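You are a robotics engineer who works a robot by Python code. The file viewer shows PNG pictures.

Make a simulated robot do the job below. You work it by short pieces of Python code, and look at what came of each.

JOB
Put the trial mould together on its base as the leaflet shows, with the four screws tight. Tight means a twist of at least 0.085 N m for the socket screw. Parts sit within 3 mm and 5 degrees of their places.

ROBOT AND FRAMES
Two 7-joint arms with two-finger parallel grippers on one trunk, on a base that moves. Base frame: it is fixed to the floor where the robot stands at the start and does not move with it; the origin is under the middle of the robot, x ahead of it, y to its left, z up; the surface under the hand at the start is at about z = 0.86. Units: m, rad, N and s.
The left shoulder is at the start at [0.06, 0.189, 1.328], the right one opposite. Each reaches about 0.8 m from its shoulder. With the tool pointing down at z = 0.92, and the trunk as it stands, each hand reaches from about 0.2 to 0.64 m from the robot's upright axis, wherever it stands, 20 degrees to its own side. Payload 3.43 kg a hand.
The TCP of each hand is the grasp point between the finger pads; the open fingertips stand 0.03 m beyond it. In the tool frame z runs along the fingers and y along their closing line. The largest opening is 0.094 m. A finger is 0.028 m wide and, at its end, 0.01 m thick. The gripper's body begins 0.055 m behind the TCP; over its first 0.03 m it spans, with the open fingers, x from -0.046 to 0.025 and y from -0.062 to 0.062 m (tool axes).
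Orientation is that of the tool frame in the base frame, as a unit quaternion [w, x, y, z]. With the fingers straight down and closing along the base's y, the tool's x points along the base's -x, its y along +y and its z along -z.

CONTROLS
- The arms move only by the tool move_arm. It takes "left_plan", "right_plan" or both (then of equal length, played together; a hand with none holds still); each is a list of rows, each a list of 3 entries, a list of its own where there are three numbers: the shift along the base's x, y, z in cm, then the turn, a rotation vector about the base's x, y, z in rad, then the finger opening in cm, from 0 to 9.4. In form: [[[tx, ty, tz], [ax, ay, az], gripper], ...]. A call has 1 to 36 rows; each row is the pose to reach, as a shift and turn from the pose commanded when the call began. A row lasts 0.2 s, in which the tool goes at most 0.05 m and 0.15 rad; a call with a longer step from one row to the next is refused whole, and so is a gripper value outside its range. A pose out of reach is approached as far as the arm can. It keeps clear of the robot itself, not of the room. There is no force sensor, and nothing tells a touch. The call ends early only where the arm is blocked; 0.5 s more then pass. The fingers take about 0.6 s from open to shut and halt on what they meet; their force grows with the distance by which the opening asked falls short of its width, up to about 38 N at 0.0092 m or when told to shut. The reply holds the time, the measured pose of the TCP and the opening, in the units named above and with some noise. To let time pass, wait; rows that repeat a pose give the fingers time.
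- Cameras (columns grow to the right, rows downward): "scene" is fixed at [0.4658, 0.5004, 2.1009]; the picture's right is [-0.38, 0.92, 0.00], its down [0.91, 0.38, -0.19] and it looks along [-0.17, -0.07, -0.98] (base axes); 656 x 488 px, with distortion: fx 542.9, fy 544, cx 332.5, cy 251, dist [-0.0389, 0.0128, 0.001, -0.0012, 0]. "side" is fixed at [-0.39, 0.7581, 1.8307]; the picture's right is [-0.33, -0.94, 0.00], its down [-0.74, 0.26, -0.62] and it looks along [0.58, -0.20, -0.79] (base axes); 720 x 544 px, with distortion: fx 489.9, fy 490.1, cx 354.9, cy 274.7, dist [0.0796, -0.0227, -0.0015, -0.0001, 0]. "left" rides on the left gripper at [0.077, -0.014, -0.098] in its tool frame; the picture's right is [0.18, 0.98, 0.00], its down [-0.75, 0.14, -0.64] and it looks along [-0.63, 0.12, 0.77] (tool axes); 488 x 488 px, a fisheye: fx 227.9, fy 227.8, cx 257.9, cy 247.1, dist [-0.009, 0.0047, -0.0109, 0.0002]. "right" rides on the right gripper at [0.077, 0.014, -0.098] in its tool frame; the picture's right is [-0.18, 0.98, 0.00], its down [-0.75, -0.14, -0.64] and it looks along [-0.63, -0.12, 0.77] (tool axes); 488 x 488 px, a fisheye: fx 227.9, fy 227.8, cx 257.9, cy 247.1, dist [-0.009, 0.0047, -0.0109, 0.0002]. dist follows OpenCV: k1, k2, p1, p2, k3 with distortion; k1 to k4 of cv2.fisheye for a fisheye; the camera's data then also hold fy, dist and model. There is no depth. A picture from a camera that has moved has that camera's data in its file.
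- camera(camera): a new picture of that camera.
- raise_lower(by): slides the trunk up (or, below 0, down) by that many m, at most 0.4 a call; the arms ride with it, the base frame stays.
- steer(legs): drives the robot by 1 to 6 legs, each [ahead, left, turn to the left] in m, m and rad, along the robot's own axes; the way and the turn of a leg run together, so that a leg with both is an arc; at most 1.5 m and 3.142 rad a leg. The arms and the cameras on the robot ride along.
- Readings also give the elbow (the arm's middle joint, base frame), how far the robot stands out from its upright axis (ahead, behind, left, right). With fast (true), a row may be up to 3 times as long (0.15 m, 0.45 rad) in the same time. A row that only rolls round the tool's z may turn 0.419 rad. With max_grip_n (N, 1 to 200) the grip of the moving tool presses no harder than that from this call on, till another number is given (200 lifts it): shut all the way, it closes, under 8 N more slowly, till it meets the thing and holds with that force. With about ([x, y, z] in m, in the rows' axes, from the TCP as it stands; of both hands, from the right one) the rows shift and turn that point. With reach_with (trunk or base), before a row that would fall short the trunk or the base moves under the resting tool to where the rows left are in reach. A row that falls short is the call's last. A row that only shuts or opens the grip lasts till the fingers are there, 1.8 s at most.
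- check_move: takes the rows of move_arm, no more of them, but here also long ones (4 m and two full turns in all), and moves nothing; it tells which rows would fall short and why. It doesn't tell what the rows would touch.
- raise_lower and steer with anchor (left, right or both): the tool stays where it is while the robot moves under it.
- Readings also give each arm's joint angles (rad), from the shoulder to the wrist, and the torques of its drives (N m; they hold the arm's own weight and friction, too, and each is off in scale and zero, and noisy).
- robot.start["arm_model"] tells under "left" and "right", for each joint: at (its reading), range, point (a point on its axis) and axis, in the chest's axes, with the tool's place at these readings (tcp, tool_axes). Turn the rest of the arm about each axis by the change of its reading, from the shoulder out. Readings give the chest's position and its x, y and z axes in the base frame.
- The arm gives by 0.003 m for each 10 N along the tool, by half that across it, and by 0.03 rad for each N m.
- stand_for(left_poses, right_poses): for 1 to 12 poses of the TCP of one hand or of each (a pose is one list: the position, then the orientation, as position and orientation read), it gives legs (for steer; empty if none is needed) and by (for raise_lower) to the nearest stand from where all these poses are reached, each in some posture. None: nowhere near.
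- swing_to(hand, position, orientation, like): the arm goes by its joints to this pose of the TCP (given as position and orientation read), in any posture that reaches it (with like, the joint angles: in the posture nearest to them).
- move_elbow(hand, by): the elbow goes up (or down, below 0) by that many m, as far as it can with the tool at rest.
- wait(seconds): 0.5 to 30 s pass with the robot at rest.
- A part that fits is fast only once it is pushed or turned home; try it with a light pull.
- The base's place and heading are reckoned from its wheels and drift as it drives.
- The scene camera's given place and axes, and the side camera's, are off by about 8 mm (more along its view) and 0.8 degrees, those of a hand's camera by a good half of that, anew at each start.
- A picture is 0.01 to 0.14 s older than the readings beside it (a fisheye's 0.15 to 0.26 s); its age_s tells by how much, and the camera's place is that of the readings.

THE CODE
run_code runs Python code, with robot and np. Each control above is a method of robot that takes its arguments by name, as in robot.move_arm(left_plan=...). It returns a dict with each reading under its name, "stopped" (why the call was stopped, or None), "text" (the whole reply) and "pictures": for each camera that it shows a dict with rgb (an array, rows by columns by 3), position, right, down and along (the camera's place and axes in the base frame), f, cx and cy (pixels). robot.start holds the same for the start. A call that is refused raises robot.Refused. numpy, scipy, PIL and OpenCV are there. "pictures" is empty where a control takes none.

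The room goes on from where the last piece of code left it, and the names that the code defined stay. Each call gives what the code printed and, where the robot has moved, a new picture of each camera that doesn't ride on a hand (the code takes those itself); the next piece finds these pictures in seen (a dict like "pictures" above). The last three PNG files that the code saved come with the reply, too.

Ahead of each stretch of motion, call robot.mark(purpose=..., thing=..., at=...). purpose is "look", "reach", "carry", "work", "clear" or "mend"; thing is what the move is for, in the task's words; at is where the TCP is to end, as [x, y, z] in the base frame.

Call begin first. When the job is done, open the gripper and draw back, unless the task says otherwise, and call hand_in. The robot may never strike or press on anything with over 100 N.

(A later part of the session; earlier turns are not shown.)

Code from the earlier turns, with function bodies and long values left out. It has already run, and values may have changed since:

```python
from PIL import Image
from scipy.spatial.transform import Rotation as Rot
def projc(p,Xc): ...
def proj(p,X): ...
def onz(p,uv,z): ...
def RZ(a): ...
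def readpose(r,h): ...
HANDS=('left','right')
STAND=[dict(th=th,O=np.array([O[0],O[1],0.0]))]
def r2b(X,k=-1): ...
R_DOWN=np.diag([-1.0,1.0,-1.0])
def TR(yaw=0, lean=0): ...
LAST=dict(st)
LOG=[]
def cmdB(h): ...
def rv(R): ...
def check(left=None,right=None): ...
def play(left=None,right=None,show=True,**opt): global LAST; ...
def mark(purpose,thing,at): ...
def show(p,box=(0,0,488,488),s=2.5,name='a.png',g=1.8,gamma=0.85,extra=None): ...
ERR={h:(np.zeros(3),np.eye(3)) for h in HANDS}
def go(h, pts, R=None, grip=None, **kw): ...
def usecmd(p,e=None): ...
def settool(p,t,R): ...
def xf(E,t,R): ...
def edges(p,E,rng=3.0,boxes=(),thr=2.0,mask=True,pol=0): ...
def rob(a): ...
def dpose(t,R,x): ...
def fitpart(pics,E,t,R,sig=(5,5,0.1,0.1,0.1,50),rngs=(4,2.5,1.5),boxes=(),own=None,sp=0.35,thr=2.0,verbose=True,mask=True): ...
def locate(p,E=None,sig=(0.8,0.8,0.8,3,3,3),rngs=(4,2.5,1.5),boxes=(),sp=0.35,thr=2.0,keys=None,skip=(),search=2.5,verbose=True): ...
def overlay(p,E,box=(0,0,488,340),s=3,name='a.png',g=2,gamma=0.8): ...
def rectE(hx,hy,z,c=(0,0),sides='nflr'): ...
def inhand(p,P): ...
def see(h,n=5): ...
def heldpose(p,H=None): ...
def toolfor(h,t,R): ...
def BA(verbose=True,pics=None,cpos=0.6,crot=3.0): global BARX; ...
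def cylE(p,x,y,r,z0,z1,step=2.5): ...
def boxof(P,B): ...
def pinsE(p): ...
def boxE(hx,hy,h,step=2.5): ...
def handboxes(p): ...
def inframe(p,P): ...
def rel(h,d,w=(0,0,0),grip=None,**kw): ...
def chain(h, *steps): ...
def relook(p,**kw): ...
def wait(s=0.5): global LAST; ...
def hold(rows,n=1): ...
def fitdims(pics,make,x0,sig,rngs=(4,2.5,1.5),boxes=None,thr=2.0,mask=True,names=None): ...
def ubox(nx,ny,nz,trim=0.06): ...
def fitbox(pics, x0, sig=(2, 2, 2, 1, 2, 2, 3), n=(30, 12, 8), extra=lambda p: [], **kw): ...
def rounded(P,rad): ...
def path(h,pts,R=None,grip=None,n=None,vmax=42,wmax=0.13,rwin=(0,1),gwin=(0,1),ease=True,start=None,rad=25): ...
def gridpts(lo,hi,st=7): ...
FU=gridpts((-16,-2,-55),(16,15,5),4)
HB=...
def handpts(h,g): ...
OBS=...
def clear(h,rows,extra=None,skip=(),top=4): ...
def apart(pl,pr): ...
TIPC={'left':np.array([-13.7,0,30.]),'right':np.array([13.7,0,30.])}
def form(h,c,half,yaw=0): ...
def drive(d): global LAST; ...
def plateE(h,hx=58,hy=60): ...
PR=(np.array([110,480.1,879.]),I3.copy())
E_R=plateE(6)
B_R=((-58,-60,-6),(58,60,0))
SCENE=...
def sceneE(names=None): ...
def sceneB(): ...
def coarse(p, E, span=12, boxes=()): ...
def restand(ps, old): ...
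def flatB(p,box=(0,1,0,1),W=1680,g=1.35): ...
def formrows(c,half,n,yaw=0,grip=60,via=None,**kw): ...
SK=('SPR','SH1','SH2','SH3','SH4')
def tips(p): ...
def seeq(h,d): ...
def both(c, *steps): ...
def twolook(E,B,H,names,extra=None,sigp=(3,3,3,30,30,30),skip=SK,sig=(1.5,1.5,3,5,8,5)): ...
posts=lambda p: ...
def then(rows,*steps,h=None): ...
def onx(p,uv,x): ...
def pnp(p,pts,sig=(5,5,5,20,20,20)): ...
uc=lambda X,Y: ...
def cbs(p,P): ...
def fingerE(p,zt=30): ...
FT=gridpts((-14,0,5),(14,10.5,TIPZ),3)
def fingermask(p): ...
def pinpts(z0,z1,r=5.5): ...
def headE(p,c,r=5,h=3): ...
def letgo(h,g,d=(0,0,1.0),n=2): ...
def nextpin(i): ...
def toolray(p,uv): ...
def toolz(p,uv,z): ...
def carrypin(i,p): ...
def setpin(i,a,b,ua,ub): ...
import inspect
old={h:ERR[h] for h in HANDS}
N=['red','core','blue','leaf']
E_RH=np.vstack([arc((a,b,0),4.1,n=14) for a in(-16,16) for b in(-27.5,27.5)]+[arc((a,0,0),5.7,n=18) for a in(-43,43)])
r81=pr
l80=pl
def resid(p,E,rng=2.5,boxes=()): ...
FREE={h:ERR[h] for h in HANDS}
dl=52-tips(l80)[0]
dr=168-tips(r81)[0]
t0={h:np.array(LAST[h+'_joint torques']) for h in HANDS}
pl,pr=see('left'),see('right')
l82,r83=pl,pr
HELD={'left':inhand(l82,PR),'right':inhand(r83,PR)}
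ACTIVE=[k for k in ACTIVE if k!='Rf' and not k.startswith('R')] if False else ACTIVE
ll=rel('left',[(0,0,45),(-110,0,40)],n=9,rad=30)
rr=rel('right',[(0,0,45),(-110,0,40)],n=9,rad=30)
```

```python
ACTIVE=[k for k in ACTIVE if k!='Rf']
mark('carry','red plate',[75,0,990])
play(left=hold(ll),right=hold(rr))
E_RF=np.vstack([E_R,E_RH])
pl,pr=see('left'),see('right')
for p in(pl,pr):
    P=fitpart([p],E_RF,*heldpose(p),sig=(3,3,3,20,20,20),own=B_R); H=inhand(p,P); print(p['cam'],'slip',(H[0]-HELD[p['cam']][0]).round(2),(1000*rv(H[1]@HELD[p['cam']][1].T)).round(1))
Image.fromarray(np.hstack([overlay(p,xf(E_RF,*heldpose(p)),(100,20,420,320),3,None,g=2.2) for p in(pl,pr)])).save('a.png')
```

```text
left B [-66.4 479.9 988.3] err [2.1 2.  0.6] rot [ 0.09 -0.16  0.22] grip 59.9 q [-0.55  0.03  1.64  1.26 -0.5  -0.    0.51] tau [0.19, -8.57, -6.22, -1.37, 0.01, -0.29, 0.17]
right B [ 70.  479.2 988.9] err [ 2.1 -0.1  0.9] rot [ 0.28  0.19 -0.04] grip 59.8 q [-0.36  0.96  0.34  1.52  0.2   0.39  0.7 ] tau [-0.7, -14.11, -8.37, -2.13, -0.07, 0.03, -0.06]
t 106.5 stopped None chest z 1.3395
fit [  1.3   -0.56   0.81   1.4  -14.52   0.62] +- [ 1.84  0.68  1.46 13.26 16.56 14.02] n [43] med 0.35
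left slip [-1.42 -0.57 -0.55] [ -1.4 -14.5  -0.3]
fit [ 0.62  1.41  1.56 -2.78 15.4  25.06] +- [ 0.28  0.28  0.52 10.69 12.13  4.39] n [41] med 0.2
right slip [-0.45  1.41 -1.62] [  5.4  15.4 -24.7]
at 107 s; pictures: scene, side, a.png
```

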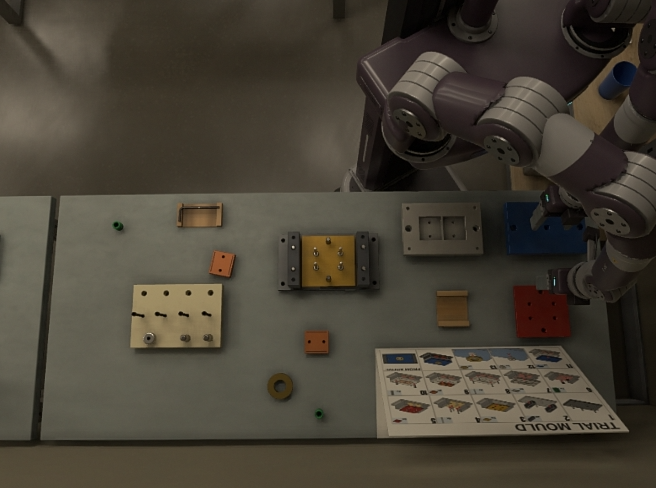

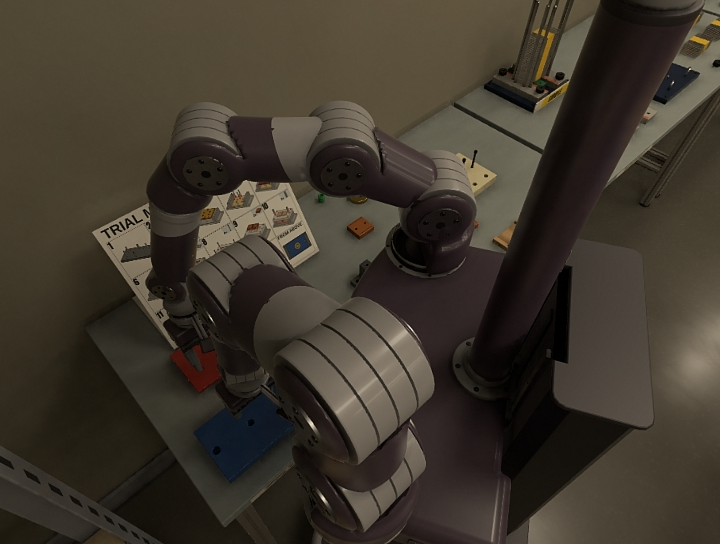

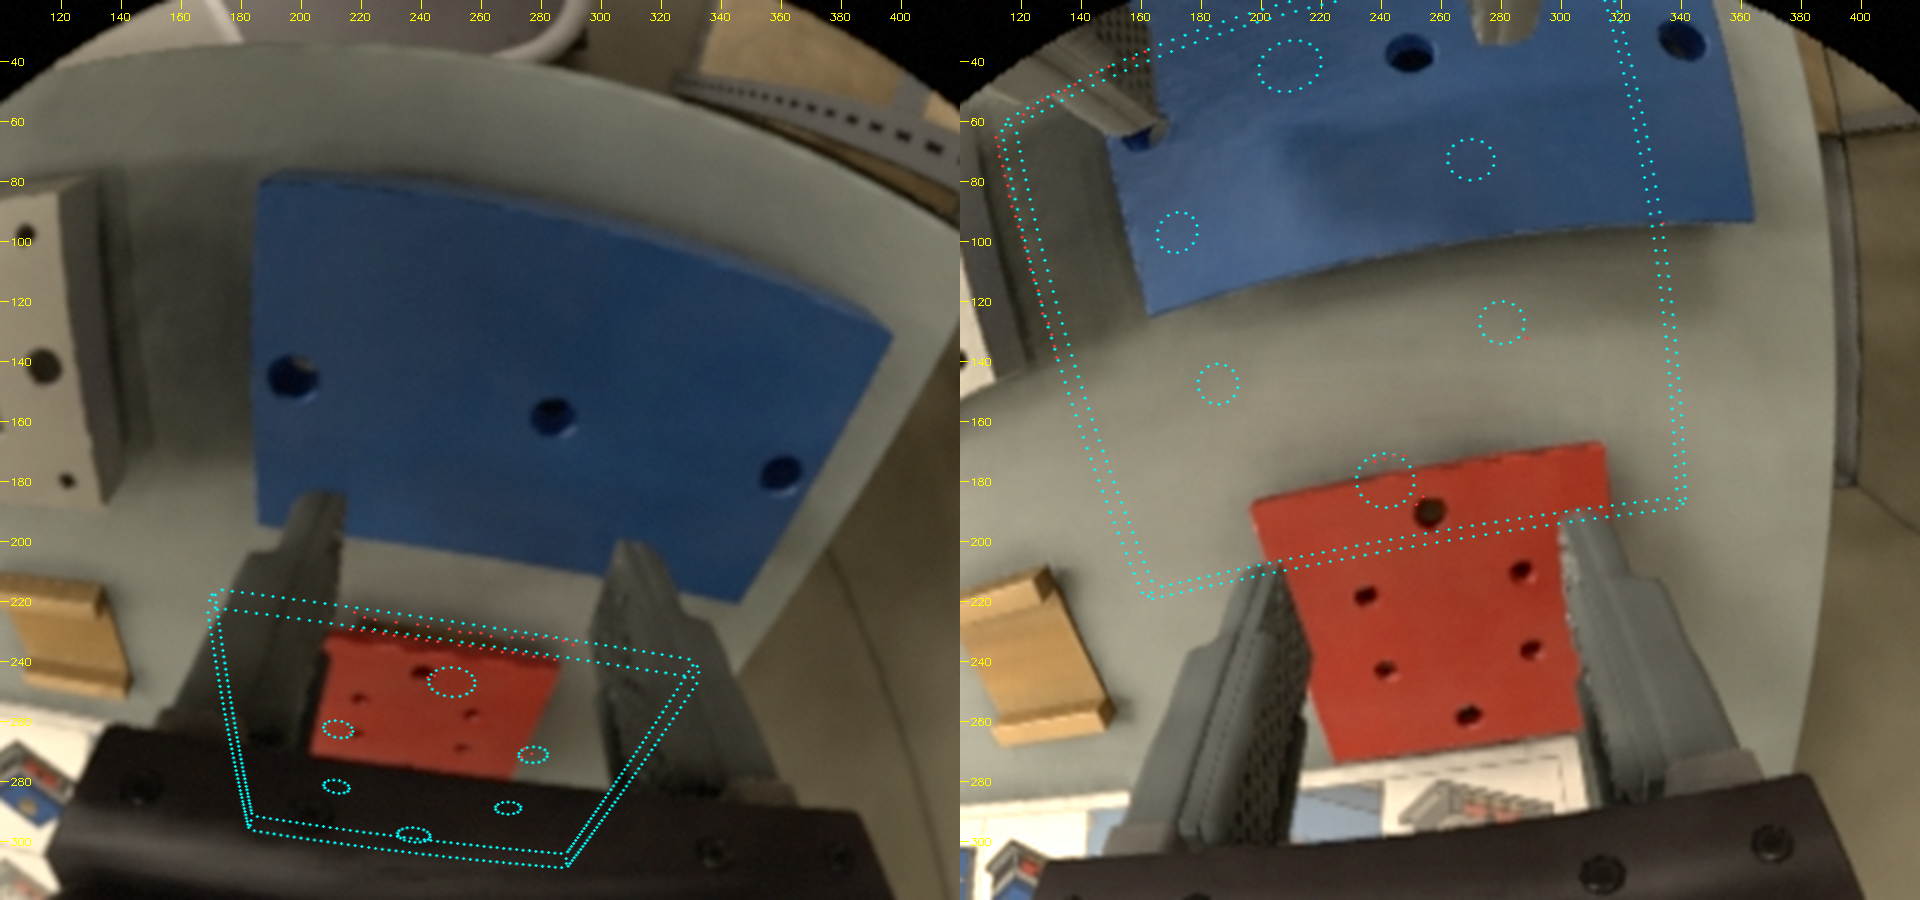

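```python
l84,r85=pl,pr
for h in HANDS: ERR[h]=FREE[h]
N2=['core','blue','leaf']
for p in(l84,r85):
    usecmd(p); locate(p,sceneE(N2),sig=(2,2,2,4,4,4),boxes=sceneB(),skip=SK+('Bl3',))
P0=(PR[0]+[8,0,0],PR[1])
P1=fitpart([l84,r85],E_RF,*P0,sig=(4,4,0.3,3,3,40),rngs=(6,4,2.5,1.5),own=B_R); print(P1[0].round(2),np.degrees(rv(P1[1])).round(2))
Image.fromarray(np.hstack([overlay(p,xf(E_RF,*P1),(170,150,340,300),5,None,g=2.2) for p in(l84,r85)])).save('a.png')
Image.fromarray(np.hstack([show(r85,(110,10,190,80),9,None,2.6,0.8),show(r85,(250,0,330,70),9,None,2.6,0.8)])).save('b.png')
Image.fromarray(np.hstack([show(l84,(280,190,340,260),10,None,2.8,0.8),show(r85,(170,200,230,270),10,None,2.8,0.8)])).save('c.png')
```

```text
left 84 moved [-0.37  0.43  1.6  -2.91 -4.77  0.06] +- [0.13 0.17 0.11 1.03 1.19 0.63] {'Bl1': [0.7, -0.2], 'Bl2': [0.4, -0.0], 'C2': [-0.1, -0.2], 'C3': [0.2, -0.0]} edges 547 0.3
   tool [-70.46 480.61 988.03] [ -0.34 -12.17   0.05] err [-1.93  2.78  0.34] [ 2.8 -1.9  3.3]
right 85 moved [ 0.76  1.02 -0.95  5.82 -0.71  8.93] +- [0.14 0.17 0.15 1.06 1.   0.44] {'Bl2': [0.6, -1.0], 'C3': [-0.5, -0.6]} edges 560 0.29
   tool [ 67.9  481.05 987.42] [0.31 5.72 0.26] err [ 0.01  1.79 -0.54] [4.7 6.3 2.1]
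fit [ 0.5  -1.22 -0.28  0.21 -2.89  5.88] +- [0.12 0.11 0.17 2.63 2.34 2.24] n [168, 243] med 0.31
[118.5  478.88 878.72] [ 0.01 -0.17  0.34]
at 107 s; pictures: a.png, b.png, c.png
```

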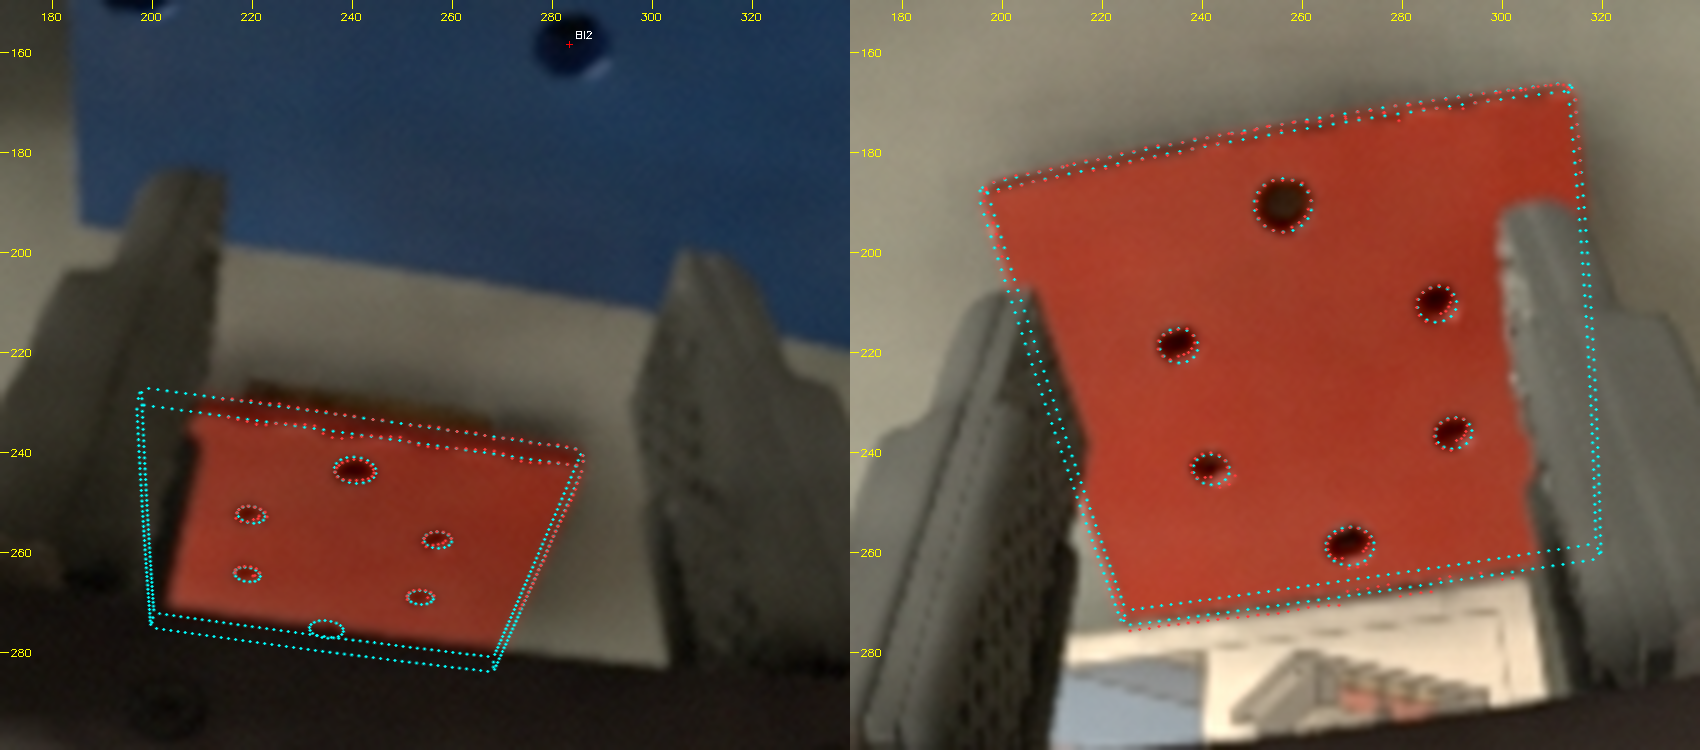

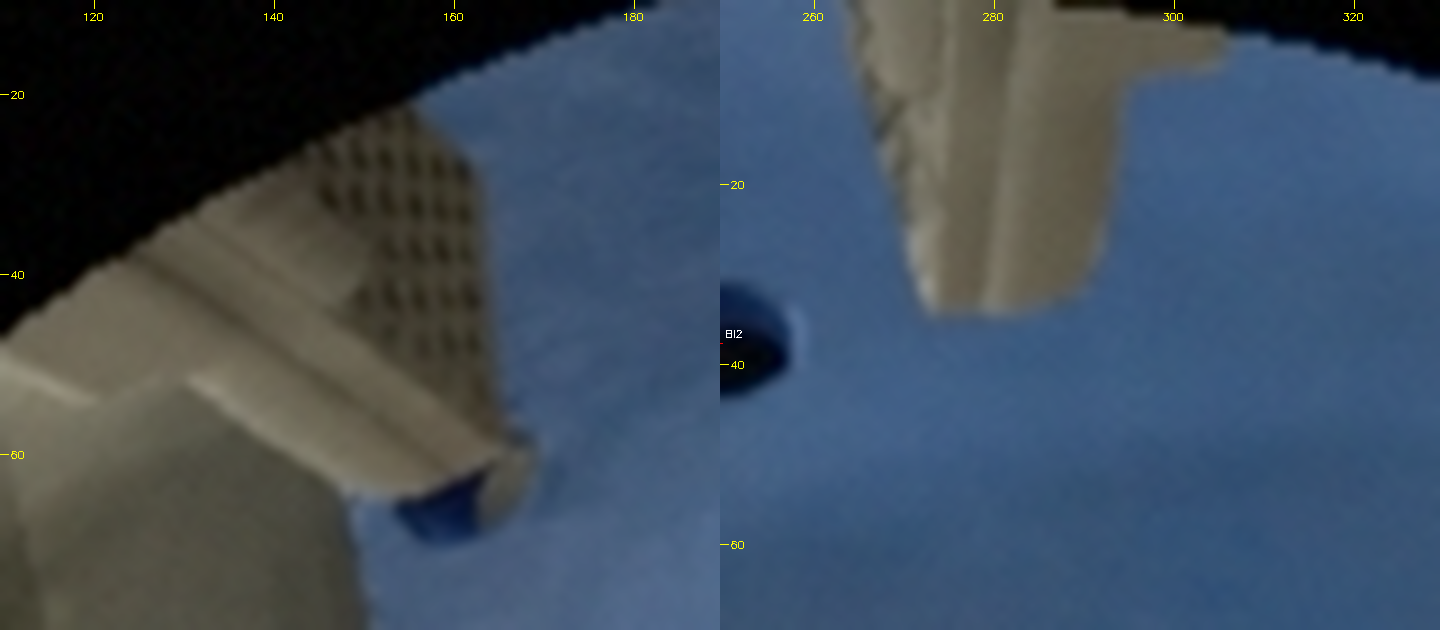

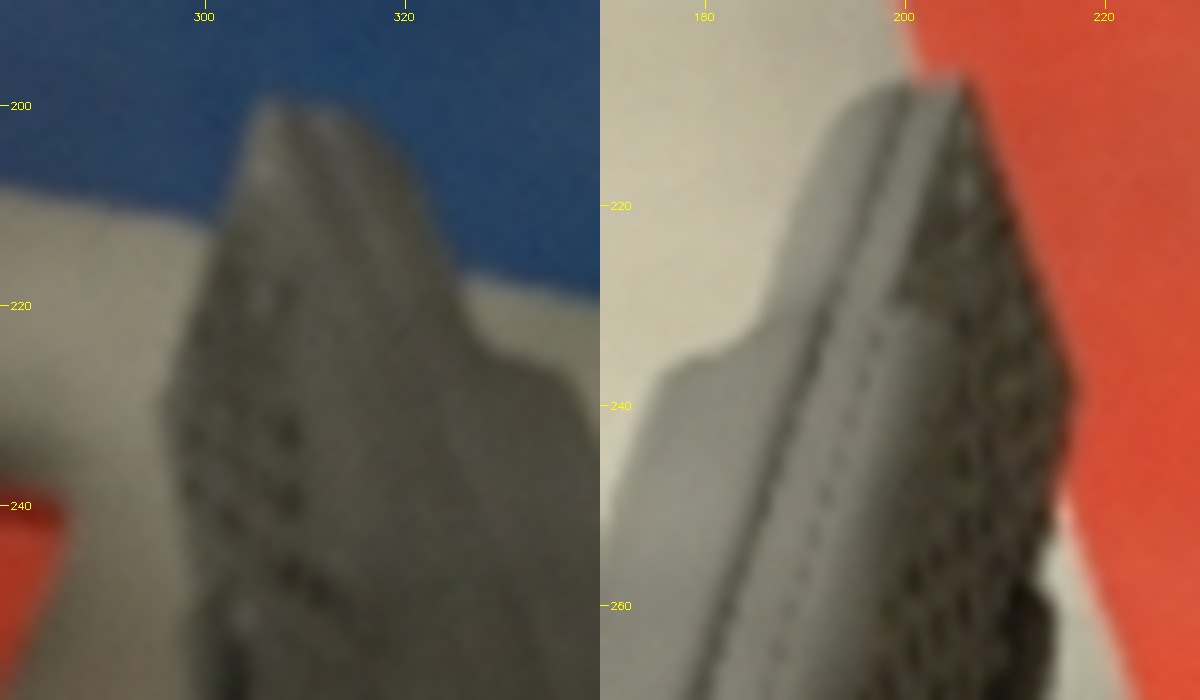

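```python
AM=robot.start['arm_model']; print(AM['right'] if not isinstance(AM['right'],dict) else {k:(v if k!='joints' else v[:2]) for k,v in AM['right'].items()})
print([k for k in LAST if k!='pictures'])
for i,(s,c,r) in enumerate(LOG):
    print(i,s,r['time_s'],{h[0]:r2b(c[h][0],s).round(0).tolist() for h in HANDS})
```

```text
{'at': [-0.65031, 0.27541, 0.22009, 1.88321, 0.0, 0.76271, 0.65014], 'range': [[-2.25147, 2.25147], [-0.31416, 2.70526], [-0.45379, 1.65806], [0.03491, 2.56563], [-2.86234, 2.86234], [-2.00713, 0.95993], [-3.00197, 3.00197]], 'point': [[0.0585, -0.1903, -0.0997], [0.0583, -0.1904, 0.0003], [0.0925, -0.1644, 0.1531], [0.1767, -0.1004, 0.2765], [0.2443, -0.049, 0.238], [0.3457, 0.0281, 0.1053], [0.3458, 0.0282, 0.0353]], 'axis': [[0.0013, 0.0012, -1.0], [-0.6054, 0.7959, 0.0002], [-0.6054, 0.7959, 0.0002], [-0.6054, 0.7959, 0.0002], [0.5509, 0.4192, -0.7216], [-0.6054, 0.7959, 0.0002], [0.0014, 0.0013, -1.0]], 'slides': [False, False, False, False, False, False, False], 'tcp': [0.3459, 0.0284, -0.0997], 'tool_axes': [[-1.0, -0.0001, -0.0014], [-0.0001, 1.0, 0.0013], [0.0014, 0.0013, -1.0]]}
['stopped', 'text', 'time_s', 'left_position', 'left_orientation', 'left_gripper_width', 'left_joint angles', 'left_joint torques', 'left_elbow', 'right_position', 'right_orientation', 'right_gripper_width', 'right_joint angles', 'right_joint torques', 'right_elbow', "left joints allow a turn about the tool's z of", "right joints allow a turn about the tool's z of", 'trunk travel left (down, up)', 'robot x, y, heading', 'stands out', 'chest position', 'chest axes']
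0 1 9.0 {'l': [113.0, -158.0, 950.0], 'r': [285.0, -418.0, 950.0]}
1 1 10.8 {'l': [114.0, -156.0, 906.0], 'r': [284.0, -415.0, 905.0]}
2 1 12.8 {'l': [114.0, -156.0, 986.0], 'r': [284.0, -415.0, 1005.0]}
3 1 17.4 {'l': [1.0, 79.0, 973.0], 'r': [-1.0, -73.0, 971.0]}
4 1 18.5 {'l': [-0.0, 78.0, 960.0], 'r': [-0.0, -75.0, 958.0]}
5 1 20.8 {'l': [-0.0, 78.0, 916.0], 'r': [-0.0, -76.0, 915.0]}
6 1 26.3 {'l': [27.0, -38.0, 970.0], 'r': [191.0, -39.0, 972.0]}
7 2 31.0 {'l': [30.0, 281.0, 899.0], 'r': [188.0, 281.0, 900.0]}
8 2 32.0 {'l': [38.0, 281.0, 898.0], 'r': [181.0, 281.0, 899.0]}
9 2 33.7 {'l': [42.0, 281.0, 910.0], 'r': [178.0, 281.0, 911.0]}
10 2 36.6 {'l': [-68.0, 281.0, 968.0], 'r': [68.0, 281.0, 966.0]}
11 3 40.6 {'l': [-68.0, 0.0, 944.0], 'r': [68.0, -1.0, 942.0]}
12 3 41.8 {'l': [-69.0, -0.0, 931.0], 'r': [68.0, -1.0, 930.0]}
13 3 44.4 {'l': [-81.0, -0.0, 901.0], 'r': [79.0, -1.0, 900.0]}
14 3 45.9 {'l': [-70.0, -0.0, 925.0], 'r': [79.0, -1.0, 928.0]}
15 3 47.4 {'l': [-68.0, -0.0, 907.0], 'r': [79.0, -1.0, 928.0]}
16 3 50.9 {'l': [-44.0, 170.0, 1004.0], 'r': [70.0, -266.0, 943.0]}
17 3 51.9 {'l': [-44.0, 170.0, 1004.0], 'r': [70.0, -266.0, 942.0]}
18 3 56.6 {'l': [-44.0, 170.0, 1004.0], 'r': [17.0, 27.0, 974.0]}
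19 3 57.8 {'l': [-44.0, 170.0, 1004.0], 'r': [16.0, 28.0, 956.0]}
20 3 63.3 {'l': [-44.0, 170.0, 1004.0], 'r': [71.0, -315.0, 942.0]}
21 3 68.6 {'l': [-44.0, 170.0, 1004.0], 'r': [-16.0, 28.0, 969.0]}
22 3 69.7 {'l': [-44.0, 170.0, 1004.0], 'r': [-17.0, 27.0, 956.0]}
23 3 75.3 {'l': [-44.0, 170.0, 1004.0], 'r': [69.0, -364.0, 943.0]}
24 3 80.9 {'l': [-44.0, 170.0, 1004.0], 'r': [16.0, -28.0, 970.0]}
25 3 82.0 {'l': [-44.0, 170.0, 1004.0], 'r': [16.0, -28.0, 956.0]}
26 3 87.8 {'l': [-44.0, 170.0, 1004.0], 'r': [69.0, -414.0, 943.0]}
27 3 93.1 {'l': [-44.0, 170.0, 1004.0], 'r': [-16.0, -28.0, 970.0]}
28 3 94.2 {'l': [-44.0, 170.0, 1004.0], 'r': [-16.0, -28.0, 955.0]}
29 3 97.8 {'l': [28.0, -4.0, 998.0], 'r': [191.0, -6.0, 999.0]}
30 4 103.2 {'l': [30.0, 479.0, 901.0], 'r': [187.0, 479.0, 904.0]}
31 4 104.4 {'l': [41.0, 478.0, 903.0], 'r': [178.0, 479.0, 903.0]}
32 4 106.5 {'l': [-69.0, 478.0, 988.0], 'r': [68.0, 479.0, 988.0]}
at 107 s; pictures: none, as the robot has not moved
```

```python
def fk(h,r,q=None):
    m=AM[h]; q=np.array(r[h+'_joint angles'] if q is None else q); dq=q-np.array(m['at']); P=np.array(m['point']); A=np.array(m['axis']); A/=np.linalg.norm(A,axis=1)[:,None]
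    R=np.eye(3); t=np.zeros(3); PP=[];AA=[]
    for i in range(7):
        p=R@P[i]+t; a=R@A[i]; PP.append(p); AA.append(a); Q=Rot.from_rotvec(a*dq[i]).as_matrix(); R=Q@R; t=Q@(t-p)+p
    Cx=np.array(r['chest axes']).T; c=np.array(r['chest position'])
    return np.array(PP)@Cx.T+c,np.array(AA)@Cx.T,Cx@(R@np.array(m['tcp'])+t)+c,Cx@R@np.array(m['tool_axes']).T
def jac(h,r,tip=(0,0,0)):
    P,A,t,R=fk(h,r); x=t+R@np.array(tip)/1000; Q=RZ(STAND[-1]['th']).T
    return np.vstack([Q@np.cross(A,x-P).T,Q@A.T])
r=LOG[30][2]
for h in HANDS:
    P,A,t,R=fk(h,r); print(h,(t-readpose(r,h)[0])*1000,np.degrees(rv(R@readpose(r,h)[1].T)))
for a,b,nm in ((7,8,'yellow 1'),(7,9,'yellow lifted'),(30,31,'red')):
    for h in HANDS:
        J=jac(h,LOG[b][2],TIPC[h]); dt=np.array(LOG[b][2][h+'_joint torques'])-np.array(LOG[a][2][h+'_joint torques'])
        w=1/np.array([1,1,0.7,0.5,0.15,0.15,0.08]); F=np.linalg.lstsq(J[[0,1,2,3,5]].T*w[:,None],dt*w,rcond=None)[0]
        print(nm,h,'force by hand',F.round(2),'res',(dt-J[[0,1,2,3,5]].T@F).round(2),'q',np.round(LOG[b][2][h+'_joint angles'],2))
for i in (7,8,9,10,11,12,30,31,32):
    s,c,r=LOG[i]; print(i,[((r2b(readpose(r,h)[0],s)-r2b(c[h][0],s)).round(1).tolist(),np.round(r[h+'_joint angles'],2)[:4].tolist(),r[h+'_joint torques'][5]) for h in HANDS])
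```

```text
left [-1.5411 -1.0711  2.0986] [0.0288 0.1342 0.0882]
right [0.0003 0.0687 1.7661] [ 0.2349 -0.0925  0.0789]
yellow 1 left force by hand [ 4.05 -1.8   5.15  2.45  0.48] res [-0.    0.23 -0.25  0.09 -0.04  0.    0.01] q [-0.52  0.86  0.97  1.1   0.56  0.01 -0.56]
yellow 1 right force by hand [-9.81  2.97  0.19 -0.48 -0.05] res [-0.14 -0.63  0.41  0.02 -0.01 -0.01  0.  ] q [-0.19  1.43  0.19  0.89  0.1   0.69  0.64]
yellow lifted left force by hand [ 5.82 -3.79 17.52  4.72  0.9 ] res [ 0.   -0.42  0.44 -0.16  0.02 -0.   -0.  ] q [-0.52  0.86  0.89  1.2   0.55  0.01 -0.56]
yellow lifted right force by hand [-16.99   1.43   1.25  -0.07  -0.05] res [ 0.01 -0.24  0.32 -0.13  0.    0.   -0.  ] q [-0.2   1.37  0.22  0.95  0.09  0.67  0.64]
red left force by hand [ 4.76 -0.42 16.07 -3.76 -0.79] res [-0.   -0.82  0.9  -0.34  0.04  0.   -0.01] q [-0.54  0.91  0.93  1.12 -0.54  0.    0.56]
red right force by hand [-14.03   1.46  -1.37  -0.63  -0.03] res [-0.1  -0.66  0.55 -0.09 -0.01 -0.01  0.  ] q [-0.19  1.45  0.14  0.99  0.1   0.62  0.63]
7 [([4.9, -3.8, 0.4], [-0.52, 0.81, 1.06, 1.05], -0.34), ([4.1, -4.9, 3.0], [-0.18, 1.45, 0.18, 0.87], -0.3)]
8 [([-0.1, -4.1, -0.7], [-0.52, 0.86, 0.97, 1.1], -2.49), ([7.4, -4.1, 2.0], [-0.19, 1.43, 0.19, 0.89], 1.39)]
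9 [([-2.9, -2.8, -2.7], [-0.52, 0.86, 0.89, 1.2], -4.39), ([9.7, -5.8, 4.0], [-0.2, 1.37, 0.22, 0.95], 2.73)]
10 [([-5.3, -3.1, -1.8], [-0.52, 0.07, 1.66, 1.22], -4.66), ([8.6, -3.6, 2.5], [-0.37, 0.96, 0.42, 1.4], 2.64)]
11 [([-7.7, -4.4, -0.4], [-0.51, 0.23, 1.6, 1.19], -5.73), ([8.2, -3.0, 1.3], [-0.37, 1.03, 0.42, 1.34], 2.71)]
12 [([-6.6, -4.3, -0.7], [-0.51, 0.33, 1.56, 1.17], -5.65), ([8.5, -4.0, 2.6], [-0.37, 1.08, 0.42, 1.31], 2.59)]
30 [([1.6, 1.4, -0.9], [-0.54, 0.84, 1.06, 1.03], -0.39), ([1.3, 0.6, 1.0], [-0.18, 1.48, 0.12, 0.96], -0.12)]
31 [([-5.5, 1.4, -1.2], [-0.54, 0.91, 0.93, 1.12], -4.17), ([8.1, 3.4, 3.0], [-0.19, 1.45, 0.14, 0.99], 2.64)]
32 [([2.1, 2.0, 0.6], [-0.55, 0.03, 1.64, 1.26], -0.29), ([2.1, -0.1, 0.9], [-0.36, 0.96, 0.34, 1.52], 0.03)]
at 107 s; pictures: none, as the robot has not moved
```

```python
for nm,p in (('l80',l80),('l82',l82)):
    q=dict(p); locate(q,sceneE(['blue','leaf','core']),sig=(3,3,3,10,20,10),boxes=sceneB(),skip=SK+('Bl3',)); print('  tips',tips(q).round(2))
    P=fitpart([q],E_RF,*PR,sig=(3,3,3,20,30,20),own=B_R); print(nm,P[0].round(2),(1000*rv(P[1])).round(1),'near top edge',(P[0]+P[1]@[-58,0,0]).round(2))
for nm,p in (('r81',r81),('r83',r83)):
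    P=fitpart([p],E_RF,*PR,sig=(3,3,3,40,40,40),own=B_R); H=inhand(p,P); print(nm,'far top edge in tool',(H[0]+H[1]@[58,0,0]).round(2),'near',(H[0]+H[1]@[-58,0,0]).round(2),(1000*rv(H[1]@R_DOWN)).round(1))
Image.fromarray(np.vstack([np.hstack([show(p,(150,170,350,250),4,None,2.4,0.8) for p in(r81,r83)]),np.hstack([show(p,(150,190,350,290),4,None,2.8,0.8) for p in(l80,l82)]),np.hstack([show(p,(100,0,300,80),4,None,2.4,0.8) for p in(r81,r83)])])).save('a.png')
```

```text
left 80 moved [ 0.01  0.07 -0.1   0.71  1.41  2.21] +- [0.08 0.14 0.11 1.67 1.78 1.17] {} edges 217 0.12
   tool [ 28.83 481.47 900.14] [ -0.12 -11.82   0.15] err [-1.55  2.41 -1.36] [6.4 4.3 5.4]
  tips [ 48.38 481.46 873.58]
fit [-1.15 -0.63 -0.03  5.91  4.18  6.06] +- [ 1.53  0.5   0.89 10.26 13.45 11.35] n [75] med 0.28
l80 [108.85 479.47 878.97] [5.9 4.2 6.1] near top edge [ 50.85 479.12 879.21]
left 82 moved [ 0.   -0.01  0.01  0.27 -0.1   0.28] +- [0.08 0.14 0.11 1.82 1.9  1.21] {} edges 218 0.15
   tool [ 32.12 480.35 899.09] [ -0.07 -10.85   0.18] err [-9.35  2.51 -3.6 ] [ 7.3 21.2  6. ]
  tips [ 51.22 480.36 872.2 ]
fit [ 0.17 -0.51  0.04 10.57 -2.34 11.38] +- [ 1.36  0.43  0.84 10.33 12.97 10.94] n [70] med 0.23
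l82 [110.17 479.59 879.04] [10.6 -2.3 11.4] near top edge [ 52.17 478.93 878.91]
fit [-0.51 -0.44 -0.16 17.5  -5.8  -3.9 ] +- [0.09 0.08 0.11 3.38 3.63 1.37] n [245] med 0.26
r81 far top edge in tool [16.18 -0.22 27.01] near [131.53  -0.3   39.32] [ -17.7 -106.3   -1.6]
fit [ 0.31 -0.15  0.05  8.2  13.79 -2.9 ] +- [0.09 0.08 0.11 3.28 3.51 1.4 ] n [251] med 0.29
r83 far top edge in tool [13.43 -3.61 27.1 ] near [129.    -4.03  37.1 ] [ -8.5 -86.3  -4. ]
at 107 s; pictures: a.png
```

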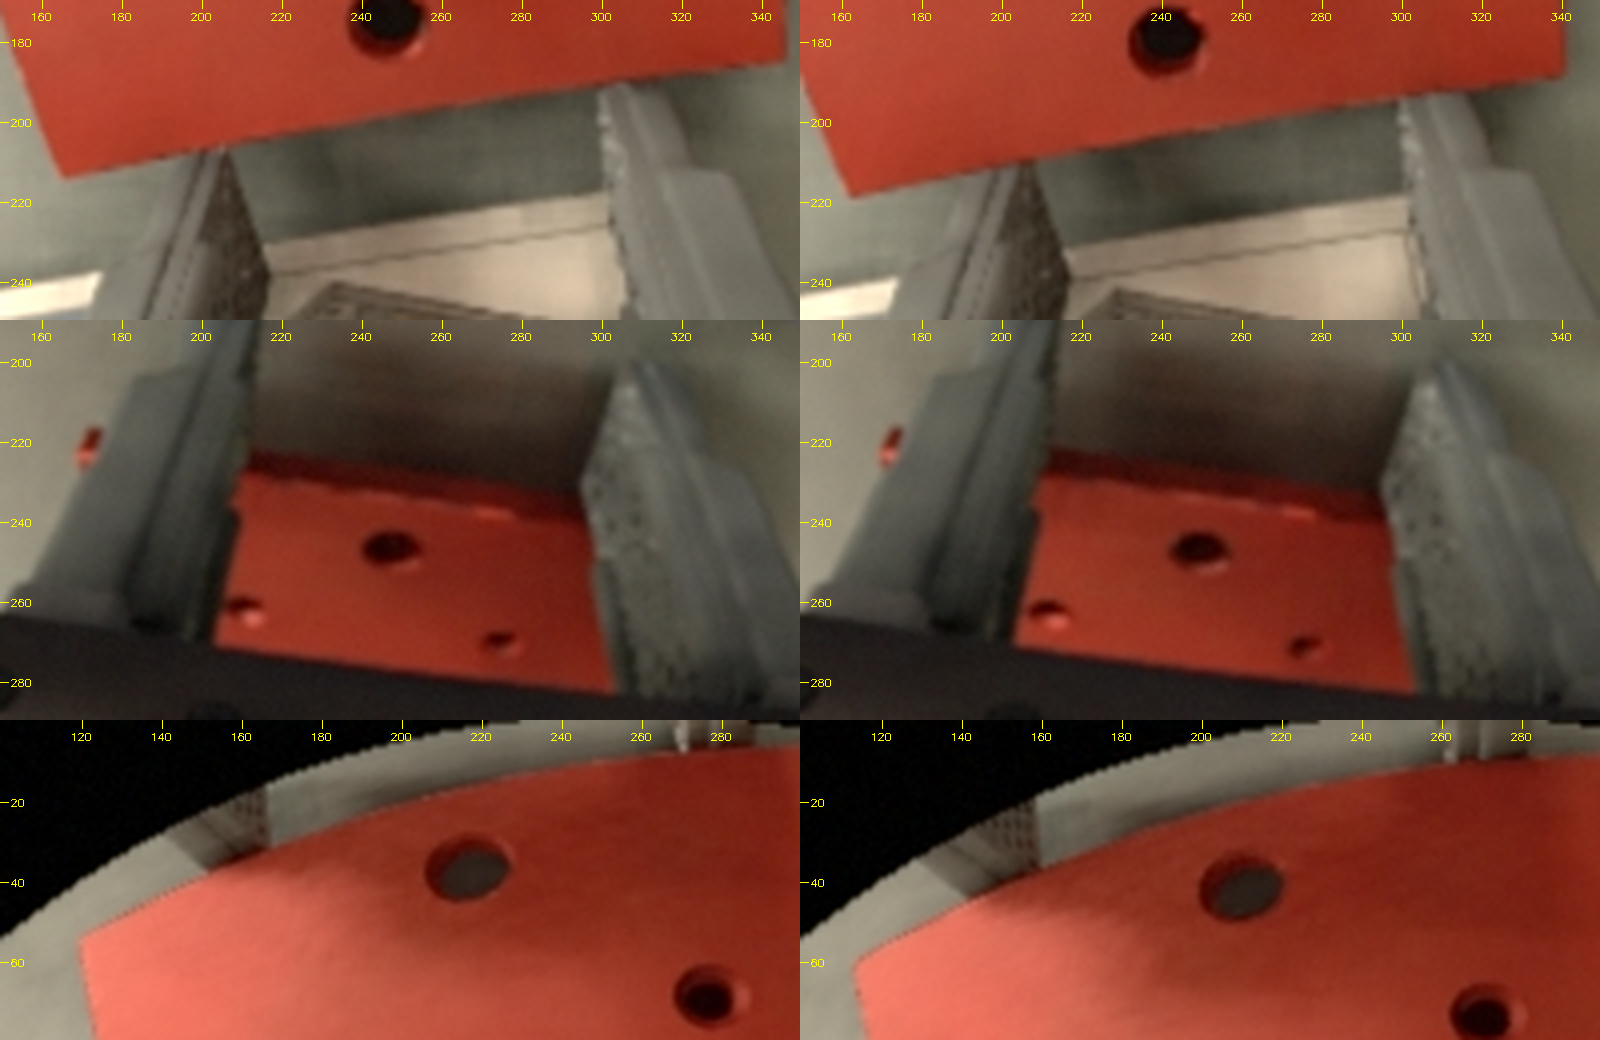

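```python
print('riser near end',onz(l84,(245,228.3),858),onz(l84,(221,225.5),858),onz(l84,(266,232),858))
print(FT.min(0),FT.max(0),FU.min(0),FU.max(0),HB.min(0),HB.max(0))
PR=(np.r_[P1[0][:2],879.0],RZ(np.radians(0.34))); SCENE['red']=(PR,E_R,B_R); OBS['red']=((60.5,418.6,873),(176.7,539.2,879))
def padform(c,half,w=70,lean=15,yaw=0,zt=30.5):
    # right hand: inner pad of its far finger against the plate's far lower edge
    R=RZ(np.radians(yaw))@Rot.from_euler('y',np.radians(lean)).as_matrix()@TR(90)
    return np.array(c,float)+RZ(np.radians(yaw))@[half,0,0]-R@[0,-w/2,zt],R
c=np.r_[PR[0][:2],873.0]
tR,RR=padform(c,62.0,yaw=0.3); tL,RL=form('left',c,61.5,0.3)
rr=go('right',[tR+[-25,0,75],tR+[0,0,35],tR],RR,70,n=16,rad=20,rwin=(0,0.75))
ll=[cmdB('left')+(60,)]*5+go('left',[tL+[0,0,45],tL],RL,60,n=11,rad=30)
clear('right',rr,top=5); clear('left',ll,top=5); apart(ll,rr); check(ll,rr); print(tR,tL)
```

```text
riser near end [[ 66.2164 481.9483 858.    ]] [[ 67.5809 448.3381 858.    ]] [[ 67.3596 511.948  858.    ]]
[-14.   0.   5.] [14.  10.5 34.5] [-16.  -2. -55.] [16. 15.  5.] [ -46.  -52. -250.] [ 40.  52. -55.]
right 16 rows; nearest: [('red', (1.8, 12)), ('table', (8.4, 15)), ('leaflet', (8.7, 15)), ('blue', (86.4, 0)), ('core', (125.2, 0))]
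left 16 rows; nearest: [('red', (2.1, 14)), ('table', (4.8, 15)), ('blue', (27.1, 11)), ('core', (89.3, 15)), ('riserY', (116.1, 15))]
hands apart 16.1 0
every row is in reach
[154.5873 479.0731 911.5194] [ 37.3644 478.4593 899.496 ]
at 107 s; pictures: scene, side
```

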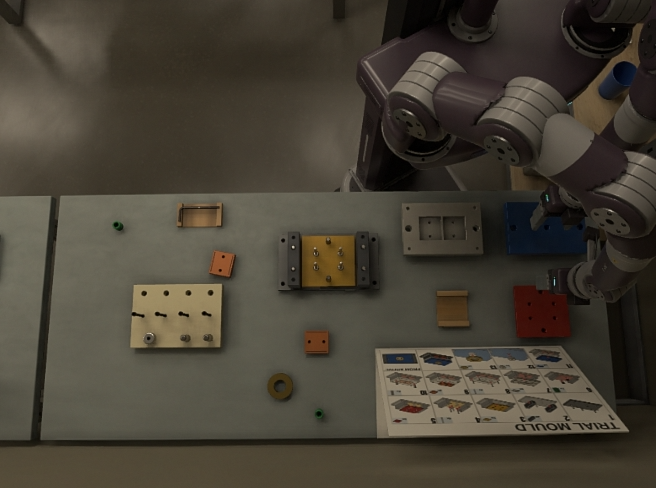

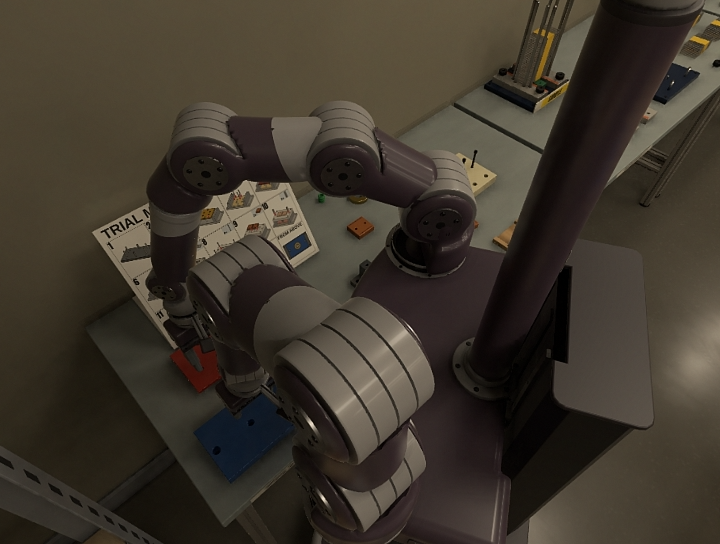

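```python
tR,RR=padform(c,63.0,yaw=0.3)
rr=go('right',[tR+[-25,0,75],tR+[0,0,35],tR],RR,70,n=16,rad=20,rwin=(0,0.75))
print(max(np.linalg.norm(rv(a[1]@b[1].T)) for a,b in zip(rr[1:],rr[:-1])))
rr=go('right',[tR+[-25,0,75],tR+[0,0,35],tR],RR,70,rad=20,rwin=(0,0.85),wmax=0.145); n=len(rr); print(n)
ll=[cmdB('left')+(60,)]*(n-11)+go('left',[tL+[0,0,45],tL],RL,60,n=11,rad=30)
clear('right',rr,top=3); apart(ll,rr)
```

```text
0.18776315525725026
19
right 19 rows; nearest: [('red', (2.8, 15)), ('leaflet', (7.8, 18)), ('table', (8.4, 18))]
hands apart 15.9 0
at 107 s; pictures: none, as the robot has not moved
```

```python
mark('mend','red plate',tR)
play(left=hold(ll),right=hold(rr))
pl,pr=see('left'),see('right')
def padpt(p,zt=30.5): t,R=p['tool']; return t+R@[0,-p['grip']/2-0.8,zt]
EN=np.vstack([sceneE(N),xf(E_RH,*PR)])
locate(pl,EN,sig=(2,2,2,4,4,4),boxes=sceneB(),skip=SK+('Bl3',)); print('   tips',tips(pl).round(2))
coarse(pr,EN,span=6,boxes=sceneB()); locate(pr,EN,sig=(3,3,3,6,6,6),boxes=sceneB(),skip=SK+('Bl3',)); print('   pad',padpt(pr).round(2))
Image.fromarray(np.hstack([overlay(p,EN,(80,20,420,320),3,None,g=2.2) for p in(pl,pr)])).save('a.png')
```

```text
left B [ 49.5 478.2 911.6] err [2.8 2.2 8.5] rot [ 0.36 -0.62  0.28] grip 59.8 q [-0.54  0.86  1.    1.04 -0.49  0.    0.51] tau [1.92, -7.89, -3.7, -1.05, -0.06, -0.35, 0.12]
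right B [157.1 478.2 913.8] err [1.5 1.  1.7] rot [ 0.01 -0.14  0.39] grip 69.6 q [-0.18  1.45  0.19  0.88  0.22  0.83 -1.04] tau [-0.57, -15.66, -9.48, -3.48, -0.09, 0.17, -0.03]
t 112.1 stopped None chest z 1.3397
left 86 moved [ 0.38 -0.09 -0.1  -2.53 -0.4   1.51] +- [0.72 0.57 0.84 2.51 3.64 3.6 ] {} edges 33 0.77
   tool [ 37.74 478.37 899.4 ] [ -0.1  -12.02   0.4 ] err [-8.97  2.42 -3.7 ] [ 4.8 20.8  7.4]
   tips [ 57.39 478.44 872.91]
coarse (np.float64(0.0), np.float64(-1.0))
right 87 moved [-0.98 -0.47  0.81  4.04 -4.69  4.52] +- [0.08 0.11 0.15 1.52 1.01 0.75] {'Bl2': [-0.5, 1.2]} edges 536 0.52
   tool [154.61 477.61 912.33] [11.7  11.46 90.04] err [-0.97  0.33  0.26] [8.7 1.6 6.6]
   pad [181.28 478.03 873.78]
at 112 s; pictures: scene, side
```

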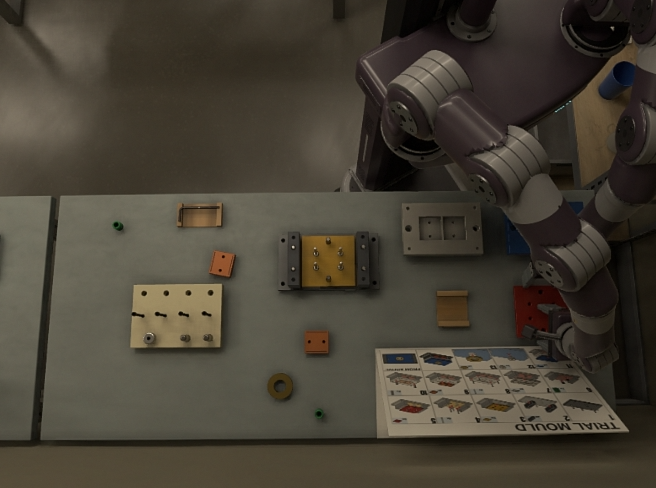

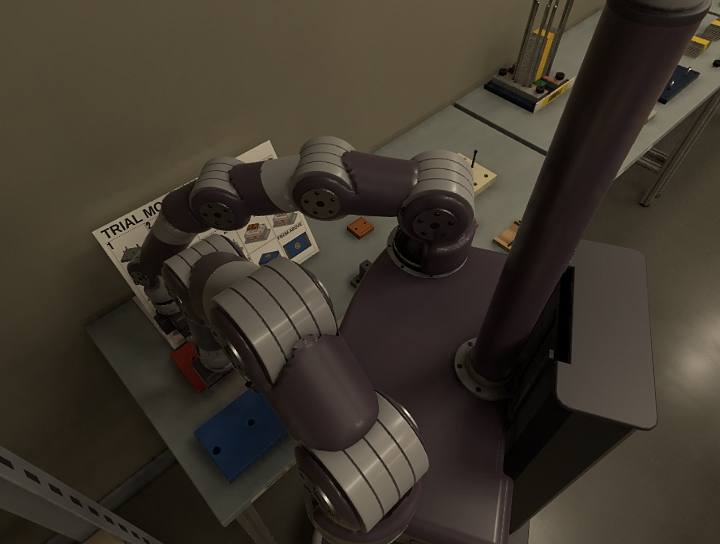

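```python
l86,r87=pl,pr
ERR['left']=(np.array([-1.9,2.6,8.3]),FREE['left'][1]); usecmd(l86)
coarse(l86,sceneE(['blue','leaf']),span=5,boxes=sceneB()); locate(l86,sceneE(['blue','leaf','core']),sig=(3,3,3,6,10,6),boxes=sceneB(),skip=SK+('Bl3',)); print('   tips',tips(l86).round(2))
P=fitpart([l86,r87],E_RF,*PR,sig=(3,3,3,30,30,30),own=B_R); print(P[0].round(2),np.degrees(rv(P[1])).round(2))
Image.fromarray(np.hstack([overlay(p,EN,(80,20,420,320),3,None,g=2.2) for p in(l86,r87)])).save('b.png')
```

```text
coarse (np.float64(0.0), np.float64(1.0))
left 86 moved [ 0.6  -1.43 -1.88  2.5  -6.58 -0.61] +- [0.07 0.17 0.13 2.11 2.3  1.27] {} edges 201 0.13
   tool [ 45.41 478.12 909.51] [  0.06 -13.42   0.1 ] err [-1.3   2.17  6.42] [ 8.2 -3.7  2.6]
   tips [ 65.7  478.18 883.51]
fit [-0.5  -0.2  -0.33 10.31  1.8  -9.75] +- [0.06 0.08 0.15 2.99 3.12 1.59] n [90, 274] med 0.49
[118.   478.69 878.67] [ 0.59  0.1  -0.22]
at 112 s; pictures: none, as the robot has not moved
```

View b.png

```text
The path b.png is not an absolute path, it should start with `/`. Maybe you meant /b.png?
```

```python
import os,time
print(os.getcwd(),[(f,os.path.getsize(f),round(time.time()-os.path.getmtime(f))) for f in os.listdir('.') if f.endswith('.png')][:20])
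Image.fromarray(np.hstack([overlay(p,EN,(80,20,420,320),3,None,g=2.2) for p in(l86,r87)])[:,:2000]).save('c.png')
```

```text
/workdir/runs/start0 [('left0.png', 240083, 3232), ('a.png', 1389196, 38), ('c.png', 375106, 396), ('side0.png', 486777, 3233), ('right0.png', 250270, 3230), ('scene0.png', 361714, 3235), ('b.png', 1388081, 12)]
at 112 s; pictures: c.png
```

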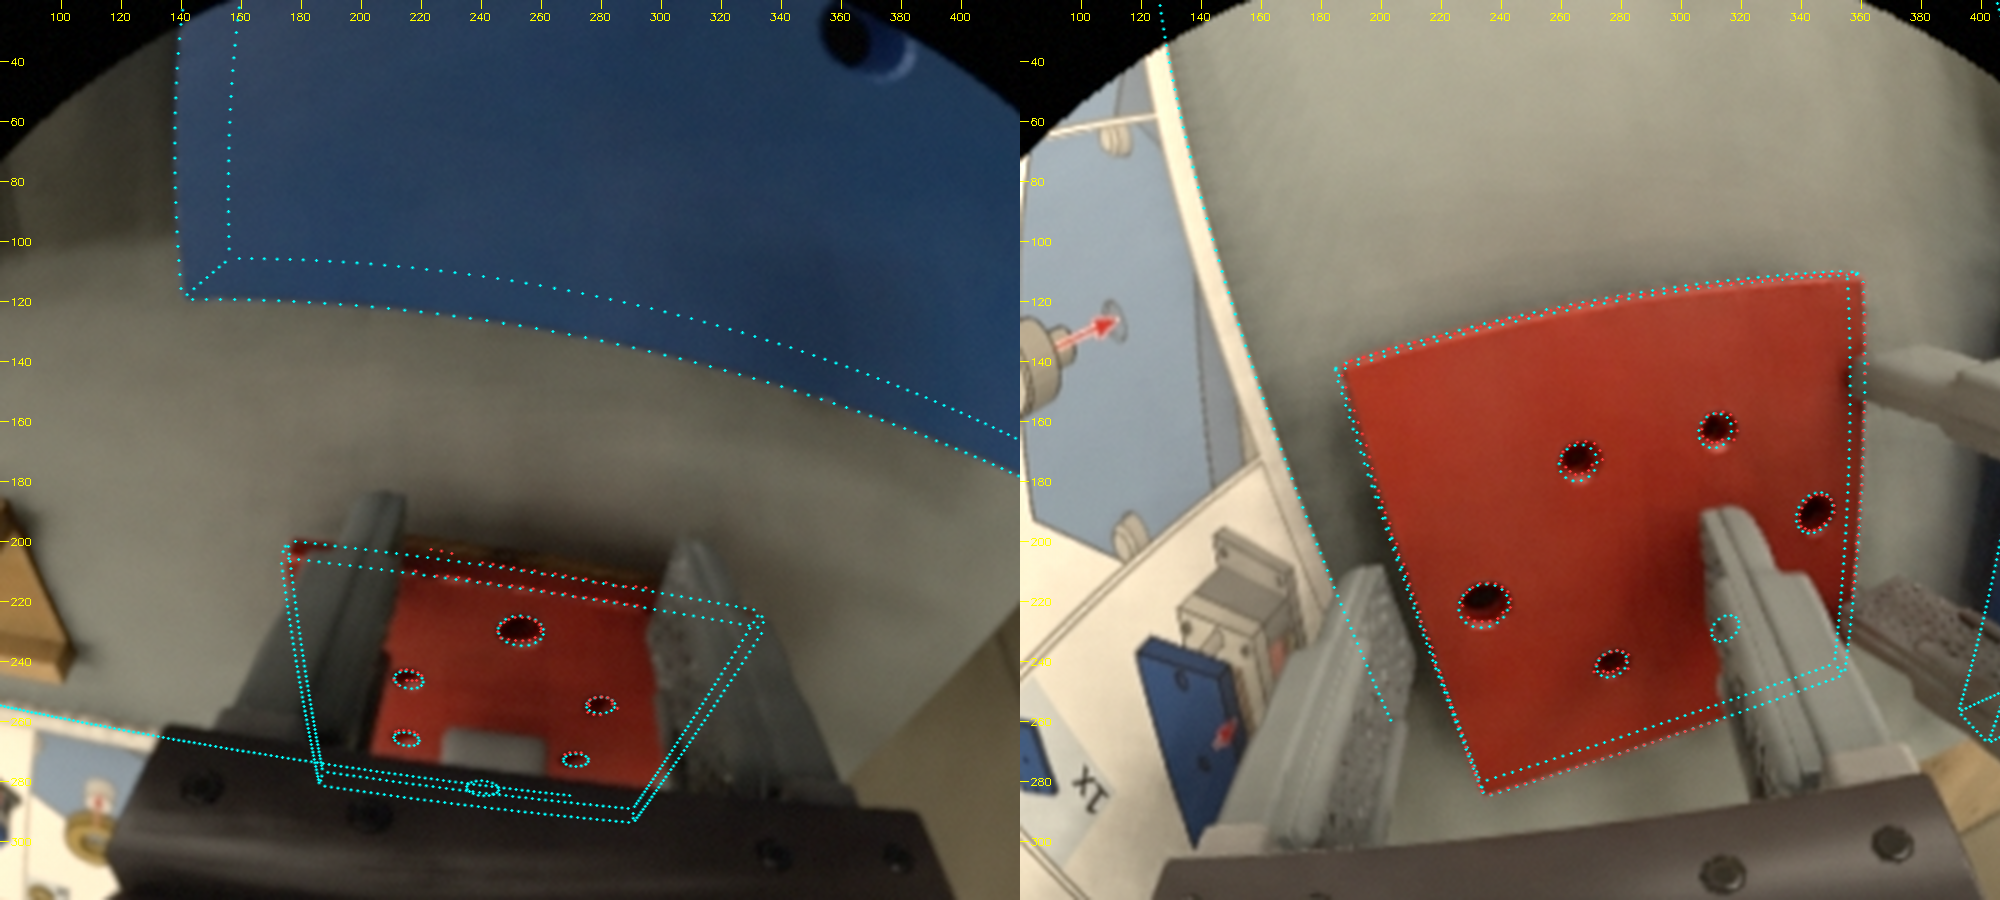

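```python
ERR['left']=FREE['left']; print(ERR['left'][0])
tL,RL=form('left',c,61.3,0.3); t,_=cmdB('left'); t=t+ERR['left'][0]
ll=go('left',[t+[0,0,9.5],[tL[0],tL[1],t[2]+9.5],tL],RL,60,n=7,rad=4)
for r_ in ll: print((r_[0]+ERR['left'][0]+RL@TIPC['left']).round(1),end=' ')
rr=[cmdB('right')+(70,)]*3+rel('right',[(-3.5,0.8,-0.8)],n=4)
mark('mend','red plate',tL); play(left=hold(ll),right=hold(rr))
pl,pr=see('left'),see('right')
locate(pl,EN,sig=(2,2,2,4,4,4),boxes=sceneB(),skip=SK+('Bl3',)); print('   tips',tips(pl).round(2))
locate(pr,EN,sig=(2,2,2,4,4,4),boxes=sceneB(),skip=SK+('Bl3','Bl2')); print('   pad',padpt(pr).round(2))
Image.fromarray(np.hstack([overlay(p,EN,(100,60,420,320),3,None,g=2.2) for p in(pl,pr)])).save('a.png')
```

```text
[-1.5584  2.3412 -1.2534]
[ 64.8 478.4 876.3] [ 64.8 478.4 880.4] [ 62.4 478.4 884.7] [ 57.7 478.6 883.2] [ 57.2 478.6 878. ] [ 57.2 478.6 873.9] [ 57.2 478.6 873. ] left B [ 39.9 479.1 901.6] err [0.8 3.  0.9] rot [0.29 0.1  0.08] grip 59.9 q [-0.55  0.88  0.99  1.05 -0.48  0.01  0.51] tau [0.6, -16.01, -5.67, -1.48, -0.05, -0.37, 0.14]
right B [154.8 478.6 912.7] err [2.8 0.5 1.4] rot [ 0.01 -0.14  0.39] grip 69.6 q [-0.18  1.43  0.2   0.91  0.22  0.81 -1.04] tau [-0.78, -15.36, -9.36, -3.27, -0.12, 0.22, 0.02]
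t 114.7 stopped None chest z 1.339
left 88 moved [-0.16 -0.44  0.32  5.09  3.98 -0.59] +- [0.07 0.12 0.09 1.17 1.24 0.98] {} edges 274 0.16
   tool [ 37.41 478.02 899.82] [  0.32 -11.77   0.23] err [-1.72  1.9  -0.93] [10.8  6.8  2.6]
   tips [ 56.94 478.25 873.25]
right 89 moved [ 2.14 -0.04 -1.21  1.97 -2.53 -0.73] +- [0.09 0.1  0.15 1.47 1.25 0.75] {} edges 477 0.43
   tool [153.25 478.38 910.32] [11.68 11.25 90.03] err [ 1.17  0.29 -0.94] [10.7 -1.   5.9]
   pad [180.02 478.85 871.84]
at 115 s; pictures: scene, side, a.png
```

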